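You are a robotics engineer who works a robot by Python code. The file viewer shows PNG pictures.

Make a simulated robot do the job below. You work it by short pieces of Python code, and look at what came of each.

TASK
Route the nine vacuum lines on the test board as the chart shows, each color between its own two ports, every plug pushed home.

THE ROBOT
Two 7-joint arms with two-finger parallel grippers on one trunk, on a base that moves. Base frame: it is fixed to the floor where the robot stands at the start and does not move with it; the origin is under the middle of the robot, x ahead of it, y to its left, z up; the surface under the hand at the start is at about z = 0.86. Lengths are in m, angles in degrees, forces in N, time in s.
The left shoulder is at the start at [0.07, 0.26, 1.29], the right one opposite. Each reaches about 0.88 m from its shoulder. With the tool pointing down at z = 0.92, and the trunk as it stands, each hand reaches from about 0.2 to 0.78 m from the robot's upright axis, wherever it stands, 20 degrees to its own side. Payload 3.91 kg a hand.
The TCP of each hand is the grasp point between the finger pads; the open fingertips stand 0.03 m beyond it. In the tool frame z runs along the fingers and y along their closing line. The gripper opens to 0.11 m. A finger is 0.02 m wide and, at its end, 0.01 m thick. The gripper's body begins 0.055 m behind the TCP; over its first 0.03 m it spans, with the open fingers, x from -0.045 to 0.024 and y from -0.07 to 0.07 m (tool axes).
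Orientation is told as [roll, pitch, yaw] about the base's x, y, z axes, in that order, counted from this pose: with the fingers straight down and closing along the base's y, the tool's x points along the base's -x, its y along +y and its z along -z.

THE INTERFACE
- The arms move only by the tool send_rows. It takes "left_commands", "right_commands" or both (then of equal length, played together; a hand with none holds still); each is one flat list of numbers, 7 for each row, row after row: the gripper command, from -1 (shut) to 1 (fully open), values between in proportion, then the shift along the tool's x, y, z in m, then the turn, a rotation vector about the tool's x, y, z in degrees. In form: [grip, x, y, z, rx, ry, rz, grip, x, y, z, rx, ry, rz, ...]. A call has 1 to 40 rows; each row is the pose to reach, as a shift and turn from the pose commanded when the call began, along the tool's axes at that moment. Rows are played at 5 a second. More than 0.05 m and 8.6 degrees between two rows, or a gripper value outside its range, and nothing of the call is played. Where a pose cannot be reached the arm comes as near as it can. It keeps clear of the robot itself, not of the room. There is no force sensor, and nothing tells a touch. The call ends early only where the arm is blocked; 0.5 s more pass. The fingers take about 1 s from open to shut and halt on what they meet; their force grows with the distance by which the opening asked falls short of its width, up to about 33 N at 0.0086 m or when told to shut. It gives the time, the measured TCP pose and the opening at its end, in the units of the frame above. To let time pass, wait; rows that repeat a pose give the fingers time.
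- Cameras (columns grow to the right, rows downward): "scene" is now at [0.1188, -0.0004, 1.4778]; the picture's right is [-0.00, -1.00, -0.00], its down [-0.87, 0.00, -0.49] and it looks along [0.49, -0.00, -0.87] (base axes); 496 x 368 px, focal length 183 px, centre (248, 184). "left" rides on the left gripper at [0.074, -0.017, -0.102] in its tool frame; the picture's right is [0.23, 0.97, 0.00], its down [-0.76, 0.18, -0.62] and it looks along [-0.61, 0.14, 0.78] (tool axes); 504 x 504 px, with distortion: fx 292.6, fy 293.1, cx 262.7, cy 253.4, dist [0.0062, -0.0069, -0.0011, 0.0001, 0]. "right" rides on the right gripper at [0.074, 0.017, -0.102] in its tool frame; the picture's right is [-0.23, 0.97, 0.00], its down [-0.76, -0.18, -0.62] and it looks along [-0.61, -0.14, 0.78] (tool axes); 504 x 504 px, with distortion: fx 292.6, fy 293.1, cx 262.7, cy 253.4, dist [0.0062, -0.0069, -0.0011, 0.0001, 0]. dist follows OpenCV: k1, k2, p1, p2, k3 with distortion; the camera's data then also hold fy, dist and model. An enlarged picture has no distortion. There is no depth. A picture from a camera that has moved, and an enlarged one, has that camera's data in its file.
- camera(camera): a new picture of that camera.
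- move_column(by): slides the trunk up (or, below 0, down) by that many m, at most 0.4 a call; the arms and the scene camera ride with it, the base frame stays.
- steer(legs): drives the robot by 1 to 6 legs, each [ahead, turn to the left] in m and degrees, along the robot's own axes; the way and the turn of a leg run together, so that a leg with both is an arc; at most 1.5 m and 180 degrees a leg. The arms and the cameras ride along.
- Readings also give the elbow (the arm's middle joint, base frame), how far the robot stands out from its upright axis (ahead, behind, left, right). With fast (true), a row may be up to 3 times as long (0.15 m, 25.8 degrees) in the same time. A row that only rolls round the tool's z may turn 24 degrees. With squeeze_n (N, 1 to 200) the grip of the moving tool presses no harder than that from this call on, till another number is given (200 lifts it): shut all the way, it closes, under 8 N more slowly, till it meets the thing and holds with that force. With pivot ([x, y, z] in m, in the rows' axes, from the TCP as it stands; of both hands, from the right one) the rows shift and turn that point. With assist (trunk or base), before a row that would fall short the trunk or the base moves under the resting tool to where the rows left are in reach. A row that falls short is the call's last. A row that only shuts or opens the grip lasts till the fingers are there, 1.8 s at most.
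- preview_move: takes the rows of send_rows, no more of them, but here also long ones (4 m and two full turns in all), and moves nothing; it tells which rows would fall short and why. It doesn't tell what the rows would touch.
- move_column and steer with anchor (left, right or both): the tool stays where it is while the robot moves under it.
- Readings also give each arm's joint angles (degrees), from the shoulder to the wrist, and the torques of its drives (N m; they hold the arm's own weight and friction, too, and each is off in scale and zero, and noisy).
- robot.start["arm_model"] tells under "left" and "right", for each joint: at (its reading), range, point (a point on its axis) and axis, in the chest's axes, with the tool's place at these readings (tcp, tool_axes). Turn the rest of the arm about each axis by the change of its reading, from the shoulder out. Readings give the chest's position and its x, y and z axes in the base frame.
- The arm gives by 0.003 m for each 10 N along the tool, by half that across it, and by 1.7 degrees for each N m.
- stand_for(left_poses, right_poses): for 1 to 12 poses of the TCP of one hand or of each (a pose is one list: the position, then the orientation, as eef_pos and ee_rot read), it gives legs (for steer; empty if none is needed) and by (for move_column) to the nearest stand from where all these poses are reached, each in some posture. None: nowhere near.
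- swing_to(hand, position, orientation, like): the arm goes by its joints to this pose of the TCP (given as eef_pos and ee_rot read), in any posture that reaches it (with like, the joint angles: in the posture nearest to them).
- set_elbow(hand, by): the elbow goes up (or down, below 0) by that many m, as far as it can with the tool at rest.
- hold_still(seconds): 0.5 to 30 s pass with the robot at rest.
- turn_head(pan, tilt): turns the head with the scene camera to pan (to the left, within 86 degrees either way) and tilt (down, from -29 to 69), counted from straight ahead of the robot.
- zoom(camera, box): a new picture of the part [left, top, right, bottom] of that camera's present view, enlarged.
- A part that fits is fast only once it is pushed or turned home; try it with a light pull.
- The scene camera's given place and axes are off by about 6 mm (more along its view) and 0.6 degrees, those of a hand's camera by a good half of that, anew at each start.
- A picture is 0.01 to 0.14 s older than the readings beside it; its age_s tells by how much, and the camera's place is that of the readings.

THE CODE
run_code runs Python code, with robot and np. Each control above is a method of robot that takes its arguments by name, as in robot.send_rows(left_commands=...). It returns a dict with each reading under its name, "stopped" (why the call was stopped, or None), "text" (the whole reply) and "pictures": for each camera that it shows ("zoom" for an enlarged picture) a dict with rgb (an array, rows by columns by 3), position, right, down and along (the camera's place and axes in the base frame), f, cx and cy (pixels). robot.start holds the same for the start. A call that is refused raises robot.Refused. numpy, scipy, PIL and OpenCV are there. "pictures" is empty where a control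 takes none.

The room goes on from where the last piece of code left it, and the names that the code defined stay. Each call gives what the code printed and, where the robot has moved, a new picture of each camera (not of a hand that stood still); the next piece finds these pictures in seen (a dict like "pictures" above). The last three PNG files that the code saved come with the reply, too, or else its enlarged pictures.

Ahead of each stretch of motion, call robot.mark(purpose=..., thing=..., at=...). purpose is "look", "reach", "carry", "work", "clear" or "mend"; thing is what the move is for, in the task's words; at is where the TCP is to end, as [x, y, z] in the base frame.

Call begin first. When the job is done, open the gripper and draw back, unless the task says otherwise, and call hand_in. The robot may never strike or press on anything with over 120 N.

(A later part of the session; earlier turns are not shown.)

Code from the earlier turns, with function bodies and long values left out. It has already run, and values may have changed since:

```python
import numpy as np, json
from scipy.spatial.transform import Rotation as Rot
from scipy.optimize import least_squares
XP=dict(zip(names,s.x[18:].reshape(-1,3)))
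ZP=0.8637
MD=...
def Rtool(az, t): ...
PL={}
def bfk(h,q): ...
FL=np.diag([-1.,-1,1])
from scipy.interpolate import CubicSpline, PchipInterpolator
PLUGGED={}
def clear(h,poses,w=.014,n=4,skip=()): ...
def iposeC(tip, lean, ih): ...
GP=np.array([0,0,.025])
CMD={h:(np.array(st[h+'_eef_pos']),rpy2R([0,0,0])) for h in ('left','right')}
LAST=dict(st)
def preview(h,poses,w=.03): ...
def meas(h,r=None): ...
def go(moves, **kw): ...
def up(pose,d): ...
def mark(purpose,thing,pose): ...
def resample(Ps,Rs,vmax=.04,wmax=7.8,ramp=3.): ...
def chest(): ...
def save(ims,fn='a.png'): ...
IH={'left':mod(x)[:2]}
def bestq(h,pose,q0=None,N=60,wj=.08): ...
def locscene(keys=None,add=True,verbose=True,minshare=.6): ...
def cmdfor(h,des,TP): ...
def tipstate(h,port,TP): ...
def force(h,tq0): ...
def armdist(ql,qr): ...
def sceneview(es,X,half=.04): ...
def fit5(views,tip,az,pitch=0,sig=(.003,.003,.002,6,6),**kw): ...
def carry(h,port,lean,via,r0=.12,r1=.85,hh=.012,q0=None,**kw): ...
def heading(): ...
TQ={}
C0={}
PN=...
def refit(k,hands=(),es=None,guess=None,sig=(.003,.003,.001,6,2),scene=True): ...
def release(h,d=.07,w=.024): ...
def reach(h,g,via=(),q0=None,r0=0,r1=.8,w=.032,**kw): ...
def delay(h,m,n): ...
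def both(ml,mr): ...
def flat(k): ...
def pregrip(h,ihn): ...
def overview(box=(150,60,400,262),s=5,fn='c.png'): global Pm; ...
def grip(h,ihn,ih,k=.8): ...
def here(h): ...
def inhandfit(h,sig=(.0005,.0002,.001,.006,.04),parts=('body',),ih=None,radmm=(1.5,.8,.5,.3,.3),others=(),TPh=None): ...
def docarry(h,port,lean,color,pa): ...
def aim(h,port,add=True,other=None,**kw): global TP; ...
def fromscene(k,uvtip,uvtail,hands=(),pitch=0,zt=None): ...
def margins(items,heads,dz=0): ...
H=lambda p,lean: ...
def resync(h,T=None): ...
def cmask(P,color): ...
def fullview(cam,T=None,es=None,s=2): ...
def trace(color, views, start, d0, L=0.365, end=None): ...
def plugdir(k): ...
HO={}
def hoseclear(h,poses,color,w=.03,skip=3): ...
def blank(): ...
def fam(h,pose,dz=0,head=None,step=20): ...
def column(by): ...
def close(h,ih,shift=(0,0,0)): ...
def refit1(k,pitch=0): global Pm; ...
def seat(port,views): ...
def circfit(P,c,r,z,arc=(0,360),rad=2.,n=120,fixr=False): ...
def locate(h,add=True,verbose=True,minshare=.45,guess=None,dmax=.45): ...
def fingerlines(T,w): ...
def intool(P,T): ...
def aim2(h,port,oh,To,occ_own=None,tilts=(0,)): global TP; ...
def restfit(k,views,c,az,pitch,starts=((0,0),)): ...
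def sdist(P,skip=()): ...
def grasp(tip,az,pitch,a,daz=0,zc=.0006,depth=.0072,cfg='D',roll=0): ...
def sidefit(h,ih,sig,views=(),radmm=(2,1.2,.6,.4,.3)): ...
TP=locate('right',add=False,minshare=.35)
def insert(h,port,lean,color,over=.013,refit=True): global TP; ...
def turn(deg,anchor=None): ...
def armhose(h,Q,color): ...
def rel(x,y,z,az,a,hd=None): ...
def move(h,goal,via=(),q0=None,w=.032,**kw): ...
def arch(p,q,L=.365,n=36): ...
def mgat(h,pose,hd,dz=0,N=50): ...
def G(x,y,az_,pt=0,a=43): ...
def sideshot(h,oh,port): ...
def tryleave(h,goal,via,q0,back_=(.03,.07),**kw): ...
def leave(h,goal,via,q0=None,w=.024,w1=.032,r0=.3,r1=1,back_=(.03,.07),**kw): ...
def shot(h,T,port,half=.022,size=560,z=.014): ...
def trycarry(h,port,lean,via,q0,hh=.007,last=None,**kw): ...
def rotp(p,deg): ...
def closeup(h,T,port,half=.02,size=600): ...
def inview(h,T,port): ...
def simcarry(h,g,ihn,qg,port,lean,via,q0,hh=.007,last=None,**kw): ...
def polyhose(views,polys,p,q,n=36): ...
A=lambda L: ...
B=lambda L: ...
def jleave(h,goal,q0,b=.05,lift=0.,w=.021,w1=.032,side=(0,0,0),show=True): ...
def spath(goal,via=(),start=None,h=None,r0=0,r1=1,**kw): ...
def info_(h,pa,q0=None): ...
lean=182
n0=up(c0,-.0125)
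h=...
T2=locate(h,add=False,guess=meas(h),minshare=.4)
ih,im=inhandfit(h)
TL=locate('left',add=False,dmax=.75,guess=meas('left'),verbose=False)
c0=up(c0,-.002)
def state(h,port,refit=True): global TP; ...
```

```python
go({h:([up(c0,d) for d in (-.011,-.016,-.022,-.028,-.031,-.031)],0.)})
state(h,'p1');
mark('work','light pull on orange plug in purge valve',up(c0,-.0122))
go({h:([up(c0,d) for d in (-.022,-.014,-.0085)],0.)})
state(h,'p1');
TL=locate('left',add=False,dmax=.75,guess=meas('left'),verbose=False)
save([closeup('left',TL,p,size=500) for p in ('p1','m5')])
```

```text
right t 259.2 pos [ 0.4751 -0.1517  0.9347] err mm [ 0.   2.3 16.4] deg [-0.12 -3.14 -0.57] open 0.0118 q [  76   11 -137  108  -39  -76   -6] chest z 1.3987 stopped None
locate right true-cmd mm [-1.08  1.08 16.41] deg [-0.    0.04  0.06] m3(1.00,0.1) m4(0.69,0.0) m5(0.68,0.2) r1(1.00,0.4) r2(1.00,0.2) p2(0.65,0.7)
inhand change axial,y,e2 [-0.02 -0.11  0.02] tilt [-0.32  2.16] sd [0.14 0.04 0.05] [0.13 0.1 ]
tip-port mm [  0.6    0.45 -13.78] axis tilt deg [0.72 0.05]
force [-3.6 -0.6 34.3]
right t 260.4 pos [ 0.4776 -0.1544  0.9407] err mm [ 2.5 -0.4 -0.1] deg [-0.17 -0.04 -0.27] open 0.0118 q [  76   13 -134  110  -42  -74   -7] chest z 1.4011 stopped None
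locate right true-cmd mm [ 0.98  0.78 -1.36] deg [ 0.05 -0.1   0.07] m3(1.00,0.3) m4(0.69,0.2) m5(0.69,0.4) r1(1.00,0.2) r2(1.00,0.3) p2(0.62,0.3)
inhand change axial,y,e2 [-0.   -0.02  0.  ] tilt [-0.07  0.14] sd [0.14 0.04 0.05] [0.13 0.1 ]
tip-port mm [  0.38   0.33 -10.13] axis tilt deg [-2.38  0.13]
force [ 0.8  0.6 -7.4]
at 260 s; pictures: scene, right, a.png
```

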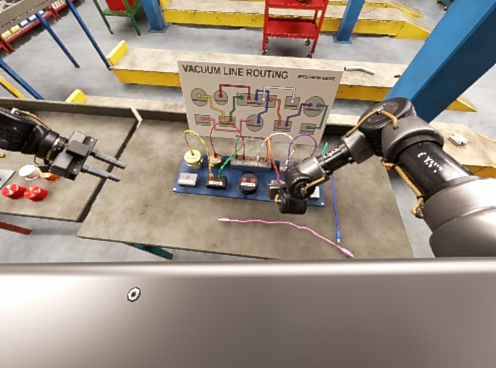

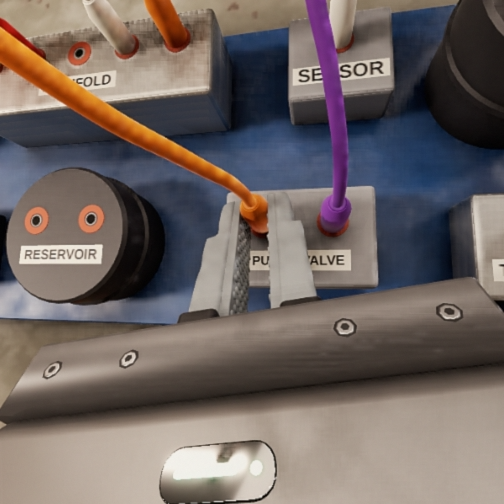

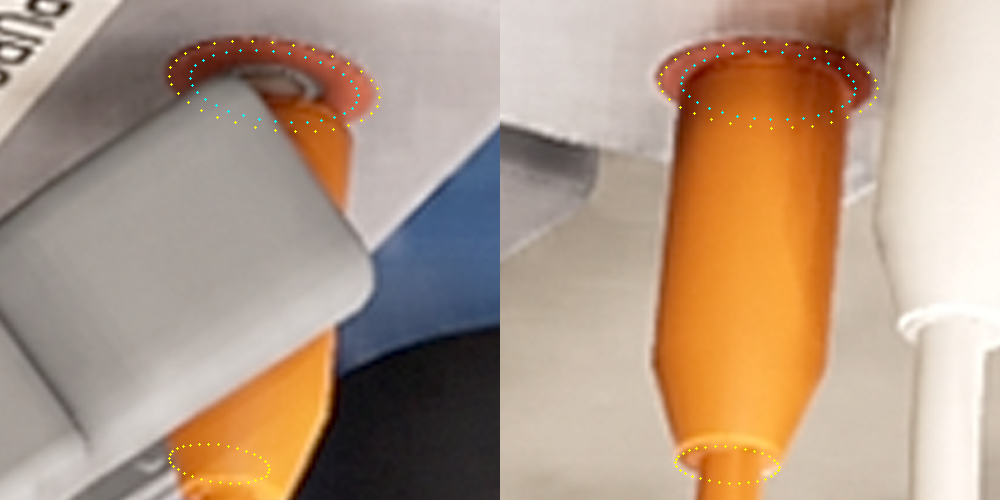

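```python
mark('mend','orange plug freed by the pull: lift clear and press again',up(c0,.004))
c1_=cmdfor(h,iposeC(XP['p1']+[.00035,.00033,.004],lean,IH[h]),(TP[0]+[-.0011,0,.0016],TP[1]))
go({h:([up(c0,-.003),up(c0,.002),c1_],0.)})
aim('right','p1',other='left')
```

```text
right t 261.4 pos [ 0.475  -0.1529  0.9522] err mm [ 0.6  1.2 -0.3] deg [-0.13 -0.16 -0.32] open 0.0118 q [  75   14 -131  112  -45  -78   -7] chest z 1.401 stopped None
locate right true-cmd mm [0.27 1.13 0.51] deg [-0.02 -0.23 -0.23] m1(0.65,0.2) m3(0.53,0.4) m4(0.68,0.2) m5(0.68,0.1) r1(1.00,0.2) r2(1.00,0.3) p2(0.64,0.5)
inhand change axial,y,e2 [-0.03  0.02 -0.  ] tilt [-0.07 -0.02] sd [0.14 0.04 0.05] [0.13 0.11]
tip-port mm [0.81 0.76 4.33] axis tilt deg [0.11 0.17]
at 261 s; pictures: scene, right, a.png
```

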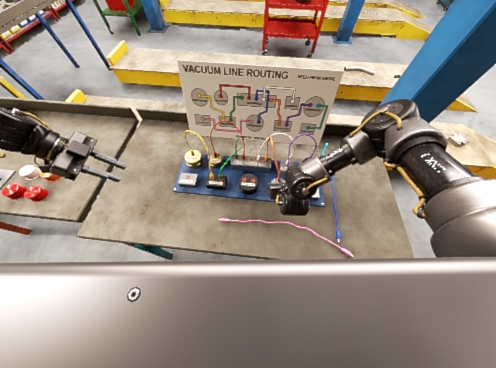

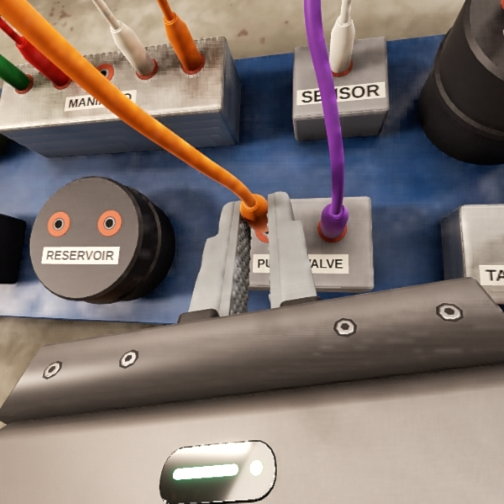

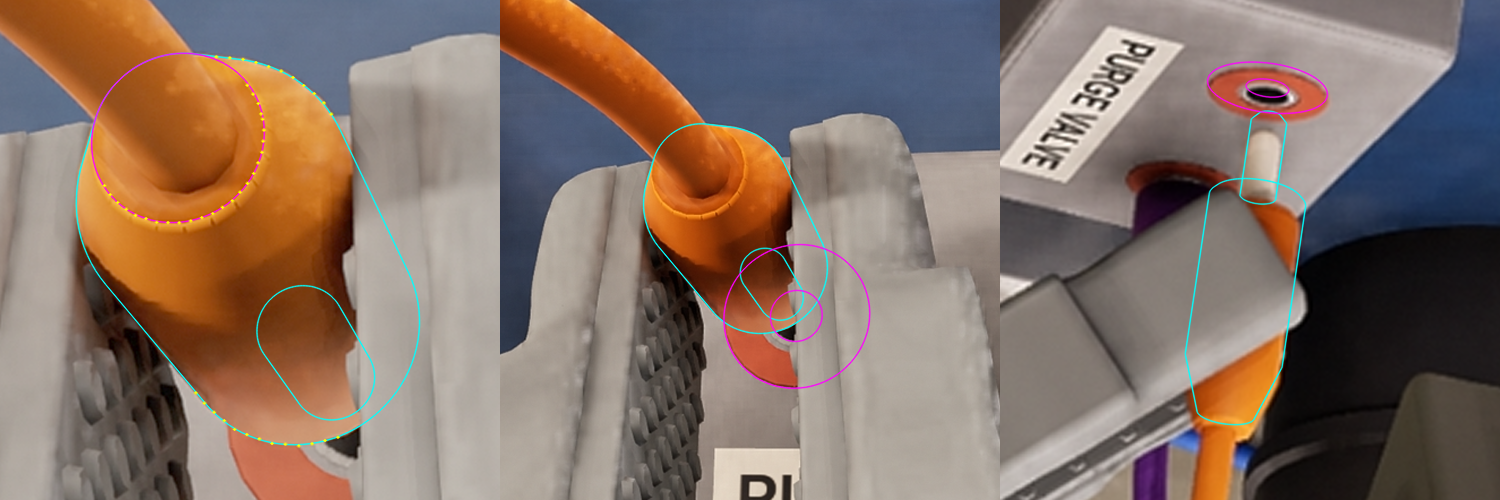

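```python
c0=cmdfor(h,iposeC(XP['p1']+[.00035,.00033,.002],lean,IH[h]),TP);c0=up(c0,-.002);C0[h]=c0
mark('mend','press orange plug home again in purge valve',up(c0,-.0122))
go({h:([up(c0,d) for d in (.002,-.003,-.008,-.013)],0.)})
state(h,'p1');
TL=locate('left',add=False,dmax=.75,guess=meas('left'),verbose=False);i0=closeup('left',TL,'p1',size=500)
go({h:([up(c0,d) for d in (-.019,-.025,-.025)],0.)})
state(h,'p1');
TL=locate('left',add=False,dmax=.75,guess=meas('left'),verbose=False)
save([i0]+[closeup('left',TL,p,size=500) for p in ('p1','m5')])
```

```text
right t 262.5 pos [ 0.4759 -0.1546  0.9389] err mm [ 1.9 -0.1  3.7] deg [-0.07 -0.87 -0.47] open 0.0118 q [  77   11 -138  109  -39  -77   -5] chest z 1.4022 stopped None
locate right true-cmd mm [-0.05  1.19  3.67] deg [ 0.1  -0.12  0.05] m3(1.00,0.2) m4(0.69,0.1) m5(0.68,0.3) r1(1.00,0.3) r2(1.00,0.4) p2(0.64,0.3)
inhand change axial,y,e2 [-0.   -0.    0.03] tilt [0.02 0.03] sd [0.14 0.04 0.05] [0.12 0.1 ]
tip-port mm [ 0.55  0.34 -9.54] axis tilt deg [0.73 0.03]
force [-1.2 -1.2  9.8]
right t 263.1 pos [ 0.475  -0.1536  0.9345] err mm [ 1.   0.9 11.3] deg [ 0.09 -1.87 -0.51] open 0.0118 q [  77    9 -141  108  -37  -78   -5] chest z 1.4022 stopped None
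locate right true-cmd mm [-0.5   1.19 11.16] deg [ 0.04 -0.11 -0.03] m3(1.00,0.1) m4(0.69,0.1) m5(0.69,0.2) r1(1.00,0.2) r2(1.00,0.3) p2(0.64,0.2)
inhand change axial,y,e2 [-0.01 -0.    0.01] tilt [-0.05  0.09] sd [0.14 0.04 0.05] [0.13 0.1 ]
tip-port mm [  0.78   0.38 -13.65] axis tilt deg [1.63 0.17]
force [-1.4 -2.1 23.1]
at 263 s; pictures: scene, right, left, a.png
```

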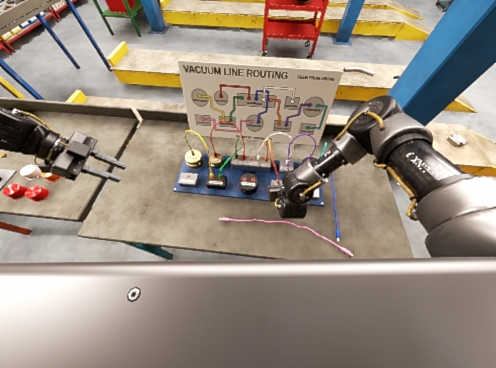

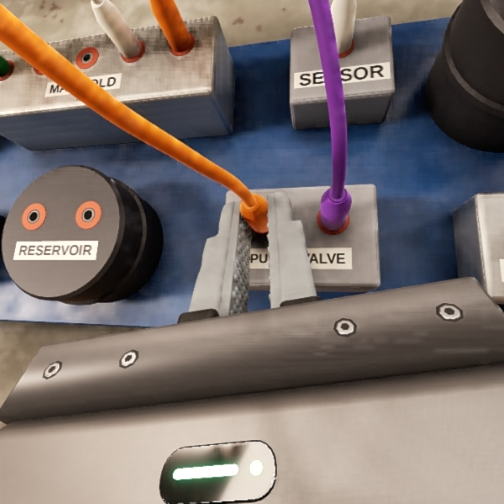

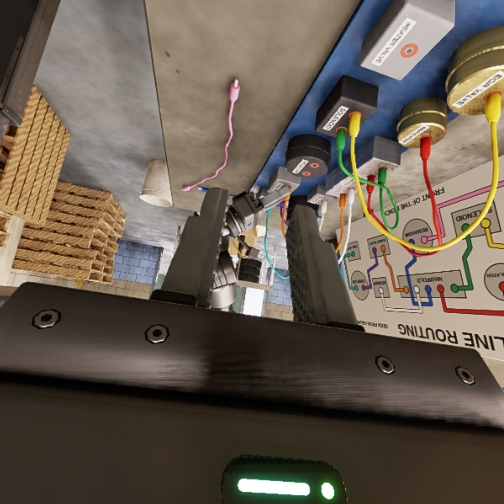

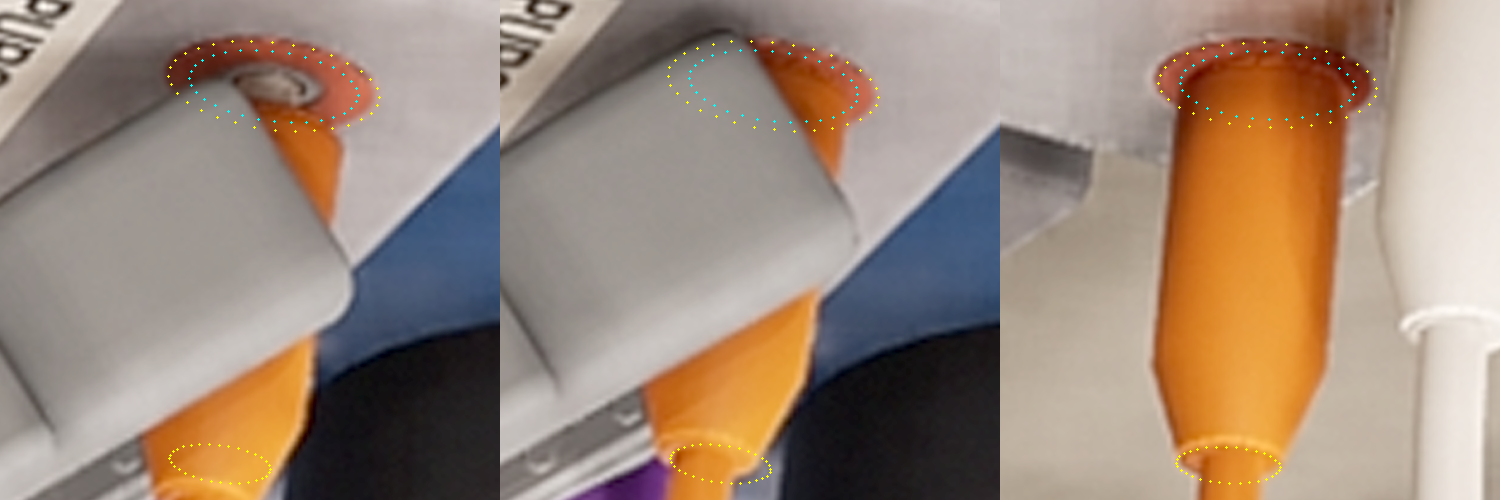

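```python
mark('work','light pull on orange plug in purge valve',up(c0,-.0122))
go({h:([up(c0,d) for d in (-.018,-.0135,-.0120)],0.)})
state(h,'p1');
TL=locate('left',add=False,dmax=.75,guess=meas('left'),verbose=False)
save([closeup('left',TL,p,size=500) for p in ('p1','m5')])
```

```text
right t 264.0 pos [ 0.4748 -0.1547  0.9343] err mm [ 0.8 -0.2 -1.9] deg [ 0.04 -0.07 -0.42] open 0.0118 q [  77   10 -139  109  -39  -76   -6] chest z 1.4009 stopped None
locate right true-cmd mm [ 0.45  1.14 -1.18] deg [ 0.07 -0.23  0.05] m3(1.00,0.2) m4(0.69,0.0) m5(0.69,0.2) r1(1.00,0.2) r2(1.00,0.3) p2(0.64,0.3)
inhand change axial,y,e2 [-0.01 -0.01  0.01] tilt [-0.01 -0.01] sd [0.14 0.04 0.05] [0.12 0.1 ]
tip-port mm [  0.5    0.41 -13.63] axis tilt deg [-0.04  0.16]
force [-1.2 -1.4  0. ]
at 264 s; pictures: scene, left, a.png
```

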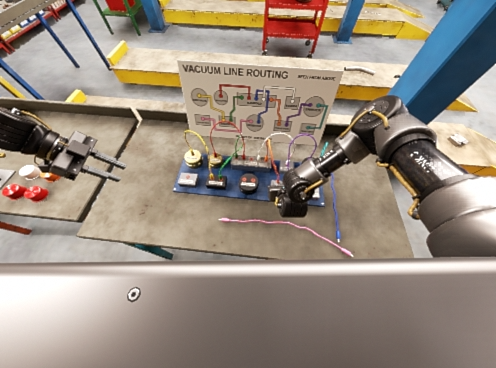

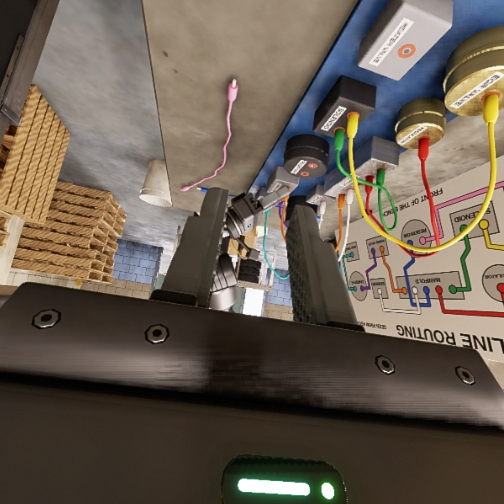

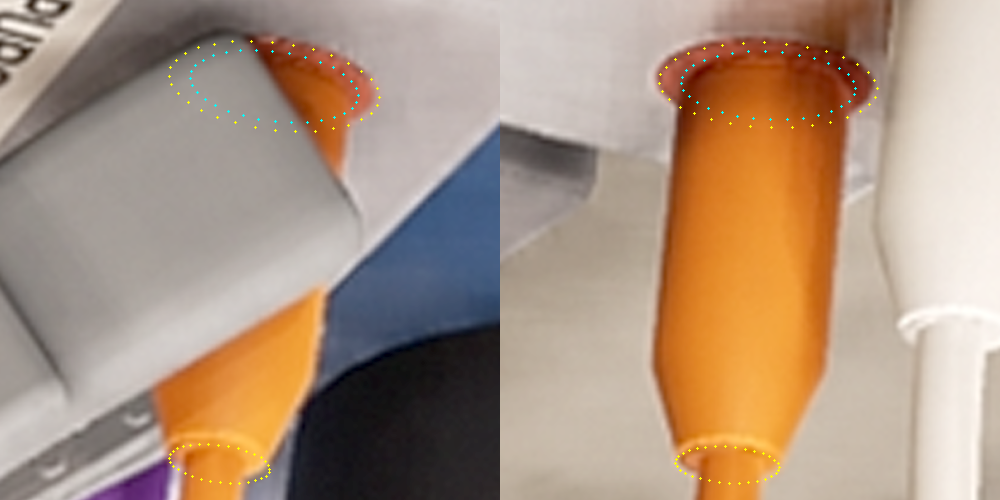

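```python
PLUGGED['p1']='orange'
n0=up(c0,-.0138);zz=n0[1][:,2];f0=n0[0]+n0[1]@GP
ihp=grasp(np.array([.4,0,ZP]),90,0,43)[1]
Tn=(TP[0]+[0,0,-.0001],TP[1]);old=CMD[h]
gp=cmdfor(h,iposeC(XP['p2']+[.0002,.0002,-.0107],181,ihp),(TP[0]+[0,0,.0016],TP[1]));f1=gp[0]+gp[1]@GP
pp=spath(gp,[f0-.03*zz,(f0+f1)/2-.04*zz,f1-.03*zz],start=n0,vmax=.016)
pa=[n0,n0]+pp;W=[0,.021]+[.021]*len(pp)
print(len(pa),preview(h,pa),info_(h,pa)[1]);
for p in pp: print((p[0]+p[1]@GP).round(3),clear(h,[p],.021,n=2))
```

```text
12 every row is in reach (12, 0, 10, 12, 0.0, [81, 14, -147, 113, -23, -75, -15])
[ 0.491 -0.154  0.92 ] finger-purge 3mm@0, finger-plug_p1 3mm@0
[ 0.485 -0.154  0.925] finger-plug_p1 3mm@0, finger-purge 8mm@0
[ 0.476 -0.154  0.933] finger-plug_p1 7mm@0, finger-plug_p2 9mm@0
[ 0.465 -0.158  0.941] finger-plug_p2 12mm@0, finger-plug_p1 15mm@0
[ 0.459 -0.171  0.946] finger-plug_p2 16mm@0, finger-plug_p1 22mm@0
[ 0.46  -0.186  0.944] finger-plug_p2 15mm@0, finger-plug_p1 23mm@0
[ 0.468 -0.192  0.935] finger-plug_p2 8mm@0, finger-purge 18mm@0
[ 0.477 -0.192  0.927] finger-plug_p2 3mm@0, finger-purge 10mm@0
[ 0.483 -0.191  0.923] finger-plug_p2 3mm@0, finger-purge 6mm@0
[ 0.485 -0.191  0.921] finger-plug_p2 3mm@0, finger-purge 4mm@0
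at 264 s; pictures: scene
```

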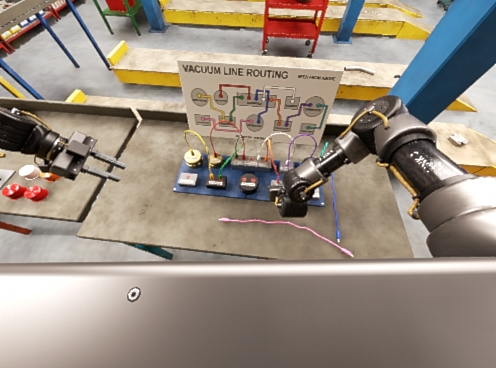

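```python
for ln in (181,177,174):
    gp=cmdfor(h,iposeC(XP['p2']+[.0002,.0002,-.0107],ln,ihp),(TP[0]+[0,0,.0016],TP[1]));f1=gp[0]+gp[1]@GP;z1=gp[1][:,2]
    pp=spath(gp,[f0-.03*zz,(f0+f1)/2-.04*zz,f1-.03*z1],start=n0,vmax=.016,r0=.2,r1=.8)
    pa=[n0,n0]+pp;print(ln,preview(h,pa+[up(gp,.015),up(gp,-.015)]),info_(h,pa+[up(gp,.015),up(gp,-.015)])[1],clear(h,[gp],.022,n=3))
ln=177
gp=cmdfor(h,iposeC(XP['p2']+[.0002,.0002,-.0107],ln,ihp),(TP[0]+[0,0,.0016],TP[1]));f1=gp[0]+gp[1]@GP;z1=gp[1][:,2]
pp=spath(gp,[f0-.03*zz,(f0+f1)/2-.04*zz,f1-.03*z1],start=n0,vmax=.016,r0=.2,r1=.8)
pa=[n0,n0]+pp;W=[0,.021]+[.021]*3+[.024]*(len(pp)-3)
assert preview(h,pa).startswith('every')
mark('mend','purple plug drawn up in purge valve: grip it again',gp);go({h:(pa,W)})
ih,im=pregrip(h,ihp);print(ihp,ih);T2=locate(h,add=False);tipstate(h,'p2',T2);save([im])
```

```text
181 every row is in reach (14, 0, 13, 25, 0.0, [77, 17, -147, 111, -6, -75, -33]) finger-plug_p2 3mm@0, finger-purge 4mm@0, finger-plug_p1 10mm@0
177 every row is in reach (14, 8, 0, 15, 0.0, [74, 18, -137, 110, -33, -77, -13]) finger-plug_p2 3mm@0, finger-purge 4mm@0, finger-plug_p1 11mm@0
174 every row is in reach (14, 8, 0, 17, 0.0, [68, 22, -125, 109, -39, -79, -17]) finger-plug_p2 3mm@0, finger-purge 4mm@0, finger-plug_p1 11mm@0
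right t 267.3 pos [ 0.4702 -0.1905  0.9376] err mm [ 3.2 -0.4 -0.5] deg [ 0.05 -0.1  -0.34] open 0.0238 q [  74   19 -131  112  -45  -77   -7] chest z 1.3997 stopped None
inhand change axial,y,e2 [ 1.13 -0.57  0.08] tilt [-0.13  0.33] sd [0.23 0.04 0.08] [0.08 0.13]
(array([-1.59875040e-02,  2.63046057e-18,  4.58449211e-02]), array([-0.7313537 ,  0.        ,  0.68199836])) (array([-0.01697891, -0.00063097,  0.0464405 ]), array([-0.73532289, -0.0023115 ,  0.67771299]))
locate right true-cmd mm [0.83 0.41 0.85] deg [ 0.06 -0.26 -0.27] m3(1.00,0.2) m4(0.68,0.2) m5(0.69,0.2) sen(0.69,0.3) r2(1.00,0.3) p2(0.65,0.0) tank(0.67,0.6)
tip-port mm [  0.55  -0.53 -10.29] axis tilt deg [-0.04 -0.05]
at 267 s; pictures: scene, right, a.png
```

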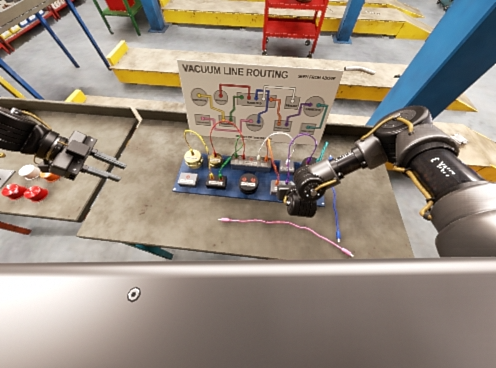

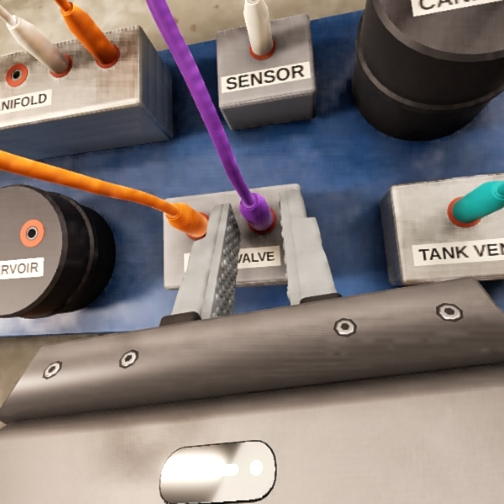

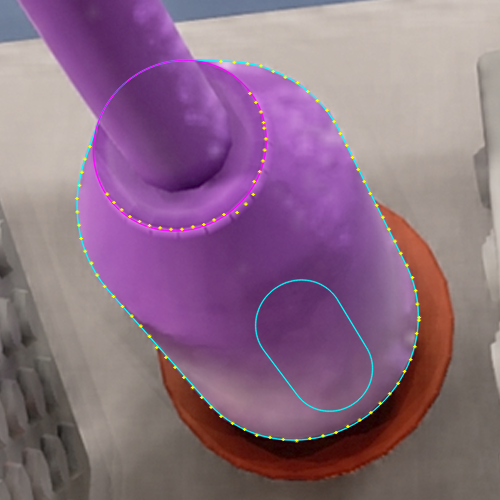

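```python
dy=CMD[h][1]@np.array([0,(ih[0]-.027*ih[1])[1],0])
im=close(h,ih,dy);s1=CMD[h]
mark('mend','purple plug freed by the pull: lift clear and press again',up(s1,.0145))
go({h:([up(s1,d) for d in (.004,.010,.0145)],0.)})
aim('right','p2',other='left')
```

```text
right t 267.8 pos [ 0.4671 -0.1898  0.9382] err mm [ 0.1 -0.3  0.1] deg [ 0.05 -0.1  -0.34] open 0.0119 q [  73   19 -130  112  -46  -77   -7] chest z 1.3997 stopped None
inhand change axial,y,e2 [ 0.05 -0.2  -1.03] tilt [-0.53  0.11] sd [0.22 0.04 0.07] [0.13 0.12]
right t 268.9 pos [ 0.4685 -0.19    0.9516] err mm [ 1.5 -0.5 -1. ] deg [ 0.05 -0.1  -0.34] open 0.0119 q [  70   23 -122  114  -52  -79   -8] chest z 1.4006 stopped None
locate right true-cmd mm [ 1.01  0.2  -0.16] deg [ 0.03 -0.23 -0.25] m3(1.00,0.2) m4(0.68,0.2) m5(0.69,0.2) sen(0.68,0.3) r2(1.00,0.3) tank(0.67,0.5)
inhand change axial,y,e2 [0.   0.02 0.01] tilt [0.05 0.05] sd [0.14 0.03 0.05] [0.12 0.12]
tip-port mm [1.46 0.19 2.  ] axis tilt deg [-0.54  0.42]
at 269 s; pictures: scene, right, a.png
```

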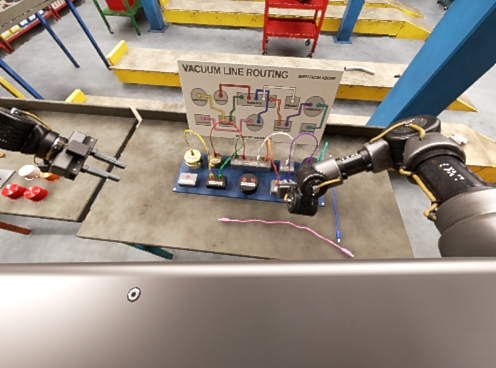

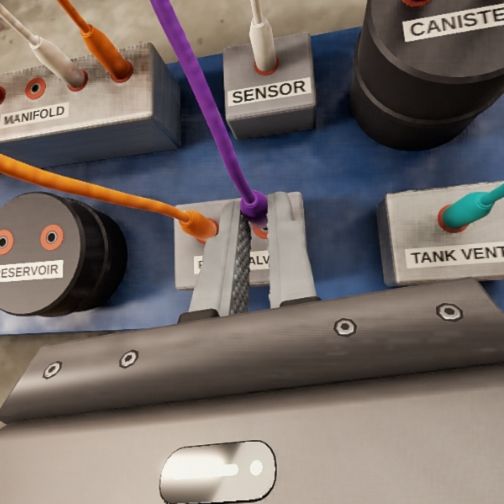

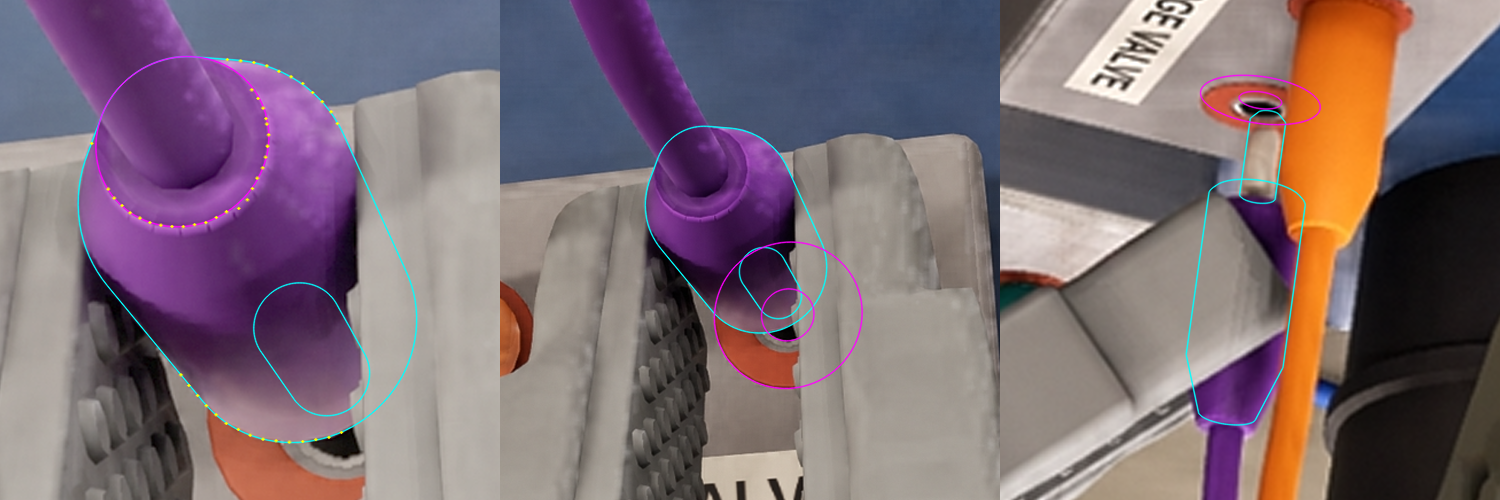

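```python
def insert2(h,port,lean,color,over=.012,pull=.0016,bias=(.0002,.0002),purpose='work'):
    global TP
    c0=cmdfor(h,iposeC(XP[port]+[bias[0],bias[1],.002],lean,IH[h]),TP);c0=up(c0,-.002);C0[h]=c0
    z0=(TP[0]+TP[1]@IH[h][0])[2]-XP[port][2]
    ps=[up(c0,d) for d in (min(.003,z0),0,-.004,-.009,-.014,-.020,-.0122-over,-.0122-over)]
    tx=preview(h,ps,0);assert tx.startswith('every'),tx
    mark(purpose,'push %s plug home in %s'%(color,PN[port]),up(c0,-.0122))
    go({h:(ps,0.)})
    t=state(h,port);b=t[2]
    if b>-.0112: print('NOT HOME?');return False
    C0[h]=up(c0,b+.0122)
    mark('work','light pull on %s plug in %s'%(color,PN[port]),up(c0,b))
    go({h:([up(c0,d) for d in (b-.005,b,b+pull)],0.)})
    t=state(h,port)
    print('bottom',round(b*1000,2),'after pull',round(t[2]*1000,2))
    if t[2]<b+.0005: PLUGGED[port]=color;return True
    return False
ok=insert2(h,'p2',177,'purple',purpose='mend');print(ok)
TL=locate('left',add=False,dmax=.75,guess=meas('left'),verbose=False)
save([closeup('left',TL,p,size=500) for p in ('p2','p1','m5')])
```

```text
right t 270.8 pos [ 0.466  -0.1901  0.936 ] err mm [ 0.7 -0.8  9.8] deg [-0.22 -1.63 -0.32] open 0.0119 q [  74   17 -134  111  -46  -79   -3] chest z 1.4005 stopped None
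locate right true-cmd mm [ 0.02  0.49 10.21] deg [ 0.02 -0.1   0.06] m3(1.00,0.3) m4(0.68,0.2) m5(0.68,0.2) sen(0.68,0.3) r2(1.00,0.3) p1(0.68,0.2) tank(0.67,0.3)
inhand change axial,y,e2 [ 0.02 -0.01  0.  ] tilt [ 0.18 -0.64] sd [0.14 0.03 0.05] [0.12 0.11]
tip-port mm [  0.65   0.21 -13.2 ] axis tilt deg [ 2.14 -0.44]
force [-3.7 -2.  22.9]
right t 271.7 pos [ 0.4679 -0.1897  0.9379] err mm [ 2.6 -0.4 -0.9] deg [-0.16  0.17 -0.01] open 0.0119 q [  73   18 -130  112  -49  -78   -4] chest z 1.3993 stopped None
locate right true-cmd mm [ 1.09  0.33 -1.66] deg [-0.03 -0.21 -0.07] m3(1.00,0.2) m4(0.68,0.2) m5(0.69,0.3) sen(0.68,0.4) r2(1.00,0.5) p1(0.68,0.2) tank(0.67,0.5)
inhand change axial,y,e2 [ 0.02 -0.01 -0.  ] tilt [0.   0.02] sd [0.14 0.03 0.05] [0.12 0.11]
tip-port mm [  0.43   0.14 -13.21] axis tilt deg [ 0.43 -0.43]
force [ 0.2 -1.3 -1.8]
bottom -13.2 after pull -13.21
True
at 272 s; pictures: scene, right, a.png
```

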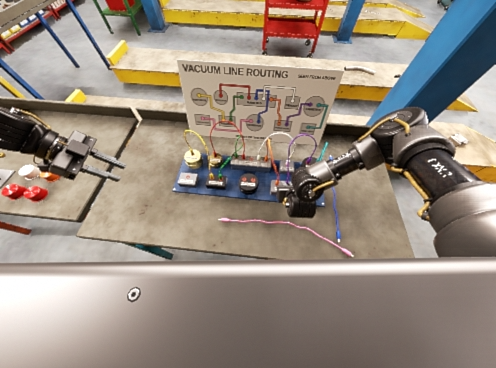

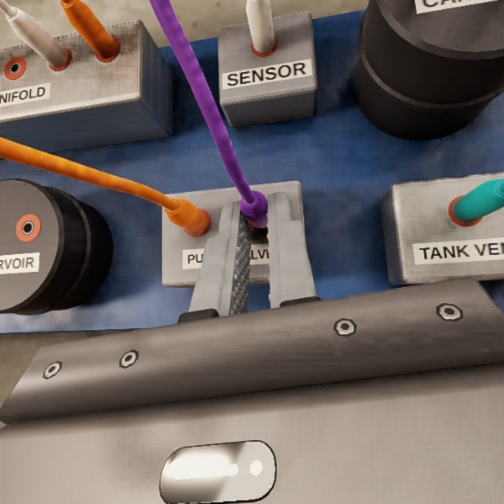

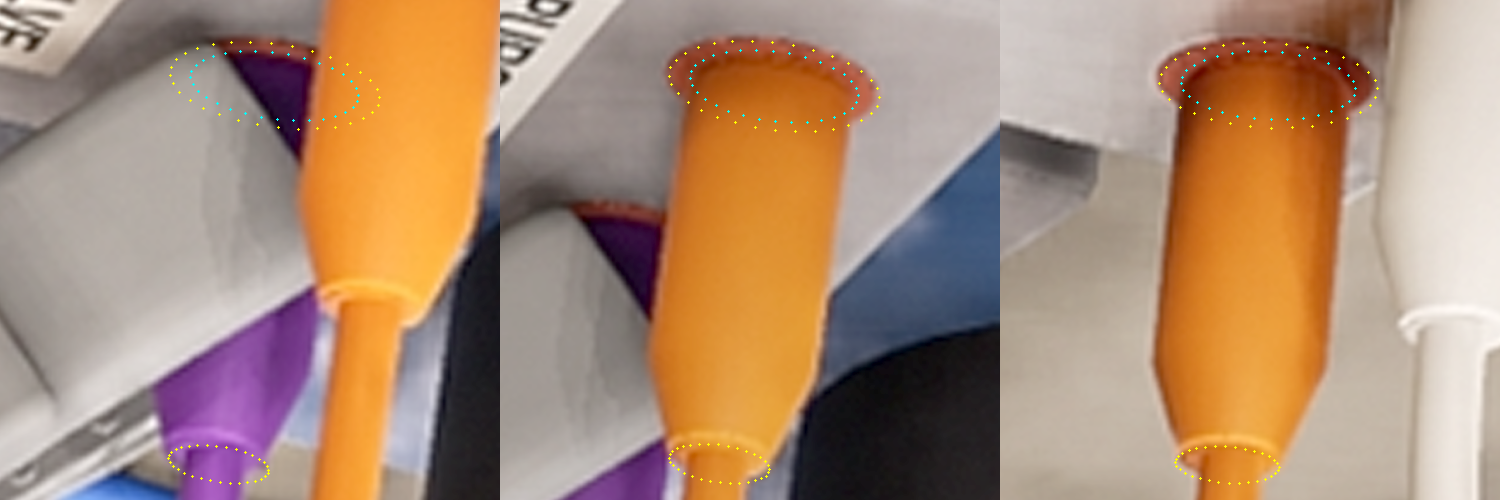

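```python
overview((80,90,390,266),4)
i1=refit1('blueF');save([i1] if not isinstance(i1,list) else i1)
t,az=PL['blueF'];g,ihn=grasp(t,az,0,43);f=g[0]+g[1]@GP
q,mg=bestq('right',g,q0=[40,20,-60,70,0,0,0]);print(q.round(),mg,clear('right',[g],.032),{c:hoseclear('right',[g],c,.032) for c in ('teal',)})
fam('right',g)
```

```text
blueF [ 0.6697 -0.4478  0.867 ] -11.3 moved mm [-0.3  0.3  0.4]
[ 40.  43. -67.  71. -13. -35.  86.] 66.48287808487494 finger-table 1mm@0, body-can 12mm@0, finger-board 28mm@0, body-plug_c2 32mm@0 {'teal': {'finger': 101, 'body': 50, 'cam': 86, 'wrist': 40}}
   26 [ 20   3  23  72  -8 -49  -7] elbow [ 0.22 -0.29  1.05]
   37 [ 17  14   5  71 -13 -46  17] elbow [ 0.21 -0.35  1.06]
   17 [ 24  -6  38  72  -2 -50 -29] elbow [ 0.25 -0.24  1.07]
   47 [ 19  24 -11  71 -15 -43  37] elbow [ 0.21 -0.41  1.08]
   10 [ 31 -13  53  72   4 -50 -50] elbow [ 0.28 -0.2   1.09]
   57 [ 24  34 -31  71 -16 -40  58] elbow [ 0.23 -0.46  1.12]
   6 [ 41 -17  70  72   9 -48 -72] elbow [ 0.32 -0.17  1.13]
   64 [ 32  41 -52  71 -15 -37  75] elbow [ 0.25 -0.49  1.15]
   4 [ 53 -19  91  71  14 -45 -95] elbow [ 0.36 -0.17  1.18]
   67 [ 43  44 -73  71 -13 -34  91] elbow [ 0.28 -0.5   1.19]
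   7 [  63  -16  111   71   16  -42 -116] elbow [ 0.4  -0.18  1.22]
   54 [ 53  45 -93  72 -10 -32 104] elbow [ 0.3  -0.51  1.22]
   33 [  64   43 -114   72   -7  -31  117] elbow [ 0.33 -0.5   1.26]
   13 [  72  -10  131   71   16  -39 -136] elbow [ 0.42 -0.22  1.27]
   9 [  74   37 -138   72   -3  -30  135] elbow [ 0.37 -0.47  1.29]
at 272 s; pictures: c.png, a.png
```

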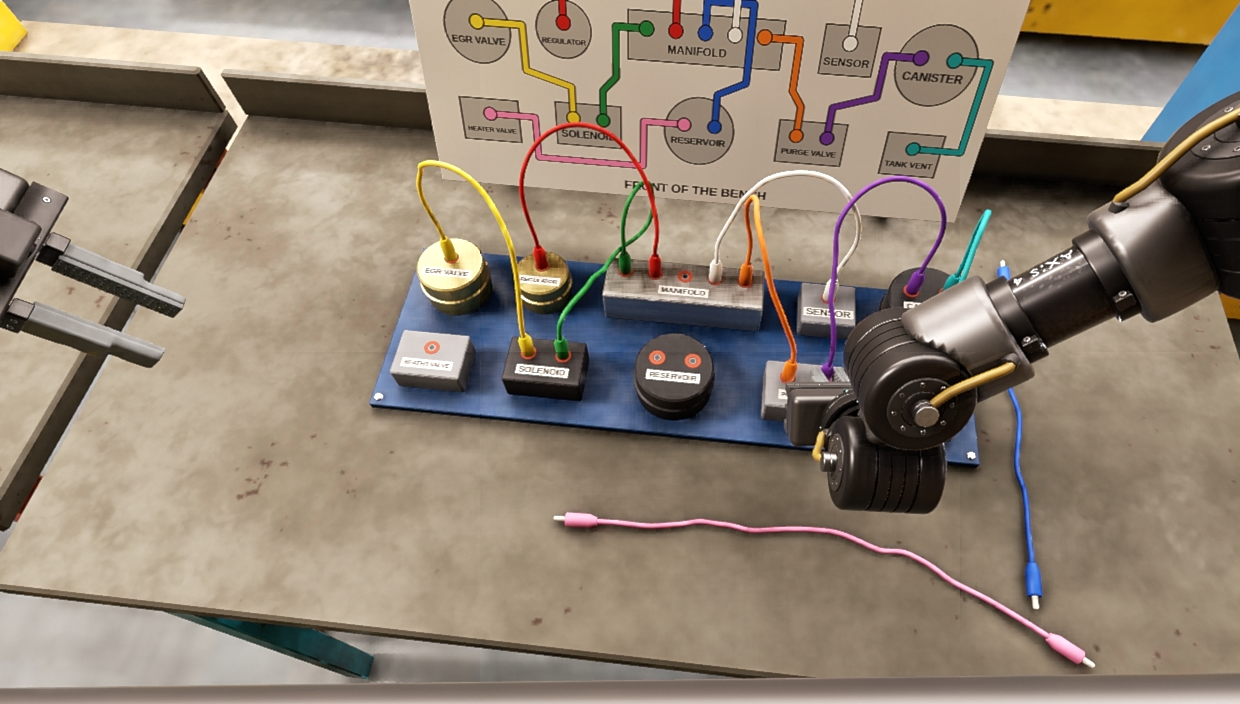

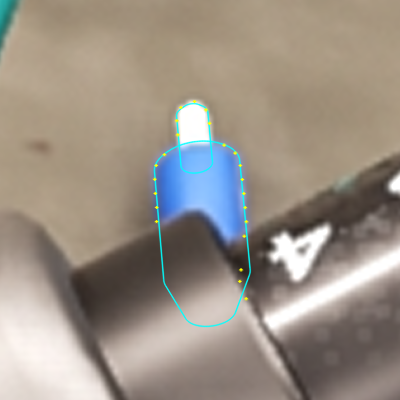

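```python
es=locscene(add=False,verbose=False)
HO['orange']=arch('p1','m5')
res=[]
for vi,via in enumerate(([[.41,-.25,1.05],[.43,-.39,1.07],[.58,-.445,1.0]],[[.42,-.26,1.08],[.47,-.40,1.10],[.60,-.447,1.0]],[[.40,-.25,1.03],[.41,-.40,1.02],[.56,-.447,.97]])):
  for r0,r1 in ((.05,.7),(.08,.8),(.1,.88)):
    r=tryleave('right',g,via+[f+[0,0,.04]-.006*g[1][:,2]],[45,44,-75,71,-13,-34,91],back_=(.03,.06),r0=r0,r1=r1)
    Q=info_('right',r[5])[0]
    print(vi,r0,r1,r[:5],{c:min(hoseclear('right',r[5][1:],c,.03).values()) for c in ('teal','purple','orange')},armhose('right',Q,'teal'),clear('right',r[5][3:-3],.032,n=2))
```

```text
0 0.05 0.7 (33, 0, 14, 21, np.float64(0.0)) {'teal': 37, 'purple': 36, 'orange': 35} 13 body-plug_c2 34mm@26, body-can 36mm@26
0 0.08 0.8 (32, 0, 11, 18, np.float64(0.0021)) {'teal': 37, 'purple': 36, 'orange': 36} 12 body-plug_c2 34mm@25, body-can 35mm@25
0 0.1 0.88 (31, 0, 9, 19, np.float64(0.0042)) {'teal': 37, 'purple': 36, 'orange': 36} 11 body-plug_c2 34mm@24, body-can 35mm@24
1 0.05 0.7 (33, 0, 11, 20, np.float64(0.0089)) {'teal': 37, 'purple': 36, 'orange': 35} 15 body-plug_c2 34mm@26, body-can 36mm@26
1 0.08 0.8 (32, 0, 9, 18, np.float64(0.011)) {'teal': 37, 'purple': 36, 'orange': 36} 15 body-plug_c2 34mm@25, body-can 36mm@25
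1 0.1 0.88 (31, 0, 8, 19, np.float64(0.014)) {'teal': 37, 'purple': 36, 'orange': 36} 14 body-plug_c2 34mm@24, body-can 35mm@24
2 0.05 0.7 (33, 0, 26, 35, np.float64(0.0325)) {'teal': 38, 'purple': 36, 'orange': 34} 8 body-plug_c2 34mm@26, body-can 34mm@26
2 0.08 0.8 (31, 0, 25, 21, np.float64(0.0101)) {'teal': 38, 'purple': 36, 'orange': 36} 10 body-plug_c2 34mm@24, body-can 35mm@24
2 0.1 0.88 (30, 0, 25, 19, np.float64(0.0)) {'teal': 38, 'purple': 36, 'orange': 36} 6 body-plug_c2 34mm@23, body-can 35mm@23
at 272 s; pictures: 2640_zoom.png, 2641_zoom.png, 2642_zoom.png
```

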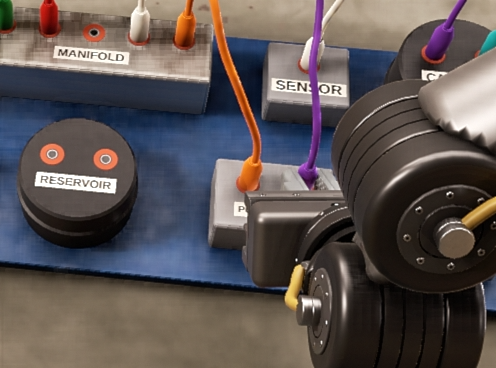

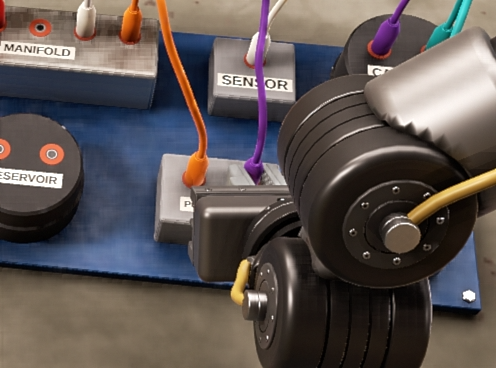

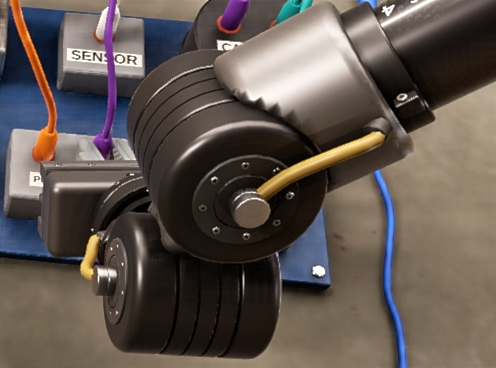

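```python
def aza(R,az0):
    # az, a with R ~ Rtool(az,a)@FL
    f=lambda x:Rot.from_matrix((Rtool(x[0],x[1])@FL).T@R).as_rotvec()
    return min((least_squares(f,[az0,a0]) for a0 in (-45,45)),key=lambda s:s.cost).x
def kpath(start,goal,keys,az0,az1,**kw):
    # keys: (fingertip, az, a); az or a None = left to the spline
    s=aza(start[1],az0);e=aza(goal[1],az1)
    K=[(start[0]+start[1]@GP,s[0],s[1])]+[(np.array(k[0],float),)+((s[0],s[1]) if k[1]=='s' else (e[0],e[1]) if k[1]=='e' else tuple(k[1:]) if len(k)>2 else (None,None)) for k in keys]+[(goal[0]+goal[1]@GP,e[0],e[1])]
    W=np.array([k[0] for k in K]);L=np.r_[0,np.cumsum(np.linalg.norm(np.diff(W,axis=0),axis=1)**.7+1e-6)];L/=L[-1];S=np.linspace(0,1,601)
    ok=[i for i,k in enumerate(K) if k[1] is not None];O=PchipInterpolator(L[ok],np.array([K[i][1:] for i in ok],float))(S)
    Rs=np.array([Rtool(*o)@FL for o in O]);u=np.clip((S-L[1])/(L[-2]-L[1]+1e-9),0,1)[:,None]
    a=Rot.from_matrix(Rs[0].T@start[1]).as_rotvec();b=Rot.from_matrix(Rs[-1].T@goal[1]).as_rotvec()
    Rs=Rs@Rot.from_rotvec((1-u)*a+u*b).as_matrix()
    return resample(PchipInterpolator(L,W)(S)-Rs@GP,Rs,**kw)
n0=up(C0[h],-.0125);f0=n0[0]+n0[1]@GP;zz=n0[1][:,2];print(aza(n0[1],177),aza(g[1],-11))
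def report_(h,pa,q0=None,w=.03,cols=('teal','purple','orange','white'),skip=1,end=3):
    Q,info=info_(h,pa,q0);print(info,{c:min(hoseclear(h,pa[skip:],c,w).values()) for c in cols},'arm',min(armhose(h,Q,c) for c in cols),clear(h,pa[3:-end],w,n=2));return Q
for keys in ([((.44,-.24,1.04),140,-18),((.45,-.36,1.09),75,5),((.56,-.445,1.04),10,25)],
             [((.43,-.24,1.02),140,-15),((.42,-.36,1.04),75,10),((.54,-.45,1.01),15,22)],
             [((.44,-.23,1.06),145,-18),((.48,-.33,1.13),85,0),((.58,-.44,1.06),15,22)]):
    pa=kpath(n0,g,[(f0-.028*zz,'s')]+keys+[(f+[0,0,.04]-.006*g[1][:,2],'e')],177,-11)
    report_('right',pa)
```

```text
[177.67904334 -47.26649556] [-11.31703811  43.        ]
(34, 0, 6, 45, 0.2293, [25, -7, 39, 72, -1, -50, -31]) {'teal': 15, 'purple': 32, 'orange': 32, 'white': 126} arm 33 body-plug_c2 34mm@27, body-can 36mm@27
(33, 0, 6, 45, 0.1765, [26, -8, 41, 72, 0, -50, -34]) {'teal': 19, 'purple': 34, 'orange': 34, 'white': 125} arm 30 body-plug_c2 35mm@26, body-can 37mm@26
(34, 0, 6, 46, 0.2717, [24, -6, 38, 72, -2, -50, -29]) {'teal': 31, 'purple': 32, 'orange': 31, 'white': 126} arm 35 body-plug_c2 34mm@27, body-can 36mm@27
at 272 s; pictures: none, as the robot has not moved
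```

```python
from scipy.sparse import lil_matrix
def opath(h,start,goal,via,qs,qg,N=26,hold0=1,hold1=1,mgn=20,extra=None,**kw):
    # fingertip on a spline through via; orientation from a smooth joint path that keeps its margins
    ch,Rb=chest();W=np.array([start[0]+start[1]@GP]+[np.array(v,float) for v in via]+[goal[0]+goal[1]@GP])
    L=np.r_[0,np.cumsum(np.linalg.norm(np.diff(W,axis=0),axis=1)**.7+1e-6)];L/=L[-1];S=np.linspace(0,1,N);sp=PchipInterpolator(L,W);X=sp(S)
    lo,hi=MD[h]['lo'],MD[h]['hi'];qs=np.array(qs,float);qg=np.array(qg,float);Q0=qs+(qg-qs)*S[:,None]
    w0=np.clip(1-S/L[hold0],0,1)**.5*(hold0>0) if hold0 else np.zeros(N);w1=np.clip(1-(1-S)/(1-L[-1-hold1]),0,1)**.5 if hold1 else np.zeros(N)
    w0=np.where(S<=L[hold0]+1e-9,1,0)*(hold0>0);w1=np.where(S>=L[-1-hold1]-1e-9,1,0)*(hold1>0);w0[0]=1;w1[-1]=1
    def parts(Q):
        P,R,_,_=bfk(h,Q);P=P@Rb.T+ch;R=Rb@R
        r=[(P+R@GP-X)*500,Rot.from_matrix(R@start[1].T).as_rotvec()*w0[:,None]*40,Rot.from_matrix(R@goal[1].T).as_rotvec()*w1[:,None]*40,np.maximum(0,mgn-np.minimum(Q-lo,hi-Q))*.5]
        if extra: r.append(extra(S,P,R))
        return np.concatenate(r,1),R
    def rs(x):
        Q=x.reshape(N,7);a,R=parts(Q);dR=Rot.from_matrix(R[1:]@R[:-1].transpose(0,2,1)).as_rotvec()
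        return np.r_[a.ravel(),(np.diff(Q,axis=0)*.05).ravel(),(np.diff(Q,2,axis=0)*.25).ravel(),(dR*5).ravel(),(Q[0]-qs)*.3]
    m=parts(Q0)[0].shape[1];J=lil_matrix((len(rs(Q0.ravel())),N*7),dtype=int);r=0
    for i in range(N): J[r:r+m,7*i:7*i+7]=1;r+=m
    for i in range(N-1): J[r:r+7,7*i:7*i+14]=1;r+=7
    for i in range(N-2): J[r:r+7,7*i:7*i+21]=1;r+=7
    for i in range(N-1): J[r:r+3,7*i:7*i+14]=1;r+=3
    J[r:r+7,:7]=1
    so=least_squares(rs,Q0.ravel(),jac_sparsity=J,max_nfev=150,x_scale=10);Q=so.x.reshape(N,7)
    S2=np.linspace(0,1,801);Q2=PchipInterpolator(S,Q)(S2);Rs=Rb@bfk(h,Q2)[1];u=S2[:,None]
    a=Rot.from_matrix(Rs[0].T@start[1]).as_rotvec();b=Rot.from_matrix(Rs[-1].T@goal[1]).as_rotvec()
    Rs=Rs@Rot.from_rotvec((1-u)*a+u*b).as_matrix()
    print('opath cost',round(so.cost,1),'min margin',np.minimum(Q-lo,hi-Q).min().round(),'end q',Q[-1].round())
    return resample(sp(S2)-Rs@GP,Rs,**kw),Q
qs=LAST['right_joint angles']
for via in ([[.43,-.24,1.03],[.43,-.37,1.06],[.56,-.45,1.0]],[[.445,-.23,1.06],[.48,-.33,1.135],[.58,-.445,1.05]]):
    pa,Qo=opath('right',n0,g,[f0-.028*zz]+via+[f+[0,0,.04]-.006*g[1][:,2]],qs,[45,44,-75,71,-13,-34,91])
    report_('right',pa);print(preview('right',[n0]+pa));print([tuple(aza(p[1],90).round()) for p in pa[::4]]);print(Qo[::3].round())
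```

```text
opath cost 19.0 min margin 19.0 end q [ 53.  45. -93.  72. -10. -33. 104.]
(32, 17, 0, 9, 0.0, [46, 45, -79, 72, -12, -34, 95]) {'teal': 18, 'purple': 33, 'orange': 32, 'white': 123} arm 51 finger-plug_p2 25mm@0, finger-plug_p1 30mm@0
every row is in reach
[(np.float64(178.0), np.float64(-46.0)), (np.float64(168.0), np.float64(-25.0)), (np.float64(144.0), np.float64(-2.0)), (np.float64(114.0), np.float64(11.0)), (np.float64(82.0), np.float64(17.0)), (np.float64(51.0), np.float64(23.0)), (np.float64(21.0), np.float64(33.0)), (np.float64(-7.0), np.float64(42.0))]
[[  72.   19. -128.  111.  -50.  -80.   -4.]
 [  79.   26. -119.  123.  -61.  -55.   10.]
 [  87.   41. -108.  125.  -64.  -20.   24.]
 [  87.   57. -101.  123.  -63.   -8.   38.]
 [  83.   71.  -96.  121.  -59.   -8.   52.]
 [  75.   71.  -93.  112.  -49.  -15.   68.]
 [  66.   64.  -90.  100.  -36.  -25.   84.]
 [  59.   54.  -89.   87.  -23.  -33.   98.]
 [  54.   47.  -91.   75.  -13.  -34.  104.]]
opath cost 19.1 min margin 19.0 end q [ 54.  45. -95.  72. -10. -32. 105.]
(32, 17, 0, 10, 0.0, [47, 45, -81, 72, -12, -33, 95]) {'teal': 34, 'purple': 29, 'orange': 29, 'white': 121} arm 51 finger-plug_p2 26mm@0, finger-plug_p1 31mm@0
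every row is in reach
[(np.float64(178.0), np.float64(-46.0)), (np.float64(168.0), np.float64(-26.0)), (np.float64(144.0), np.float64(-2.0)), (np.float64(113.0), np.float64(13.0)), (np.float64(82.0), np.float64(23.0)), (np.float64(51.0), np.float64(29.0)), (np.float64(20.0), np.float64(37.0)), (np.float64(-8.0), np.float64(42.0))]
[[  72.   19. -128.  111.  -50.  -80.   -4.]
 [  80.   27. -119.  123.  -61.  -55.   10.]
 [  90.   41. -107.  125.  -64.  -18.   25.]
 [  93.   56.  -98.  124.  -63.   -3.   39.]
 [  91.   67.  -93.  120.  -59.   -3.   54.]
 [  81.   70.  -91.  110.  -50.  -13.   69.]
 [  71.   65.  -90.  101.  -37.  -24.   85.]
 [  61.   55.  -90.   88.  -23.  -33.  100.]
 [  55.   47.  -94.   75.  -12.  -34.  105.]]
at 272 s; pictures: scene
```

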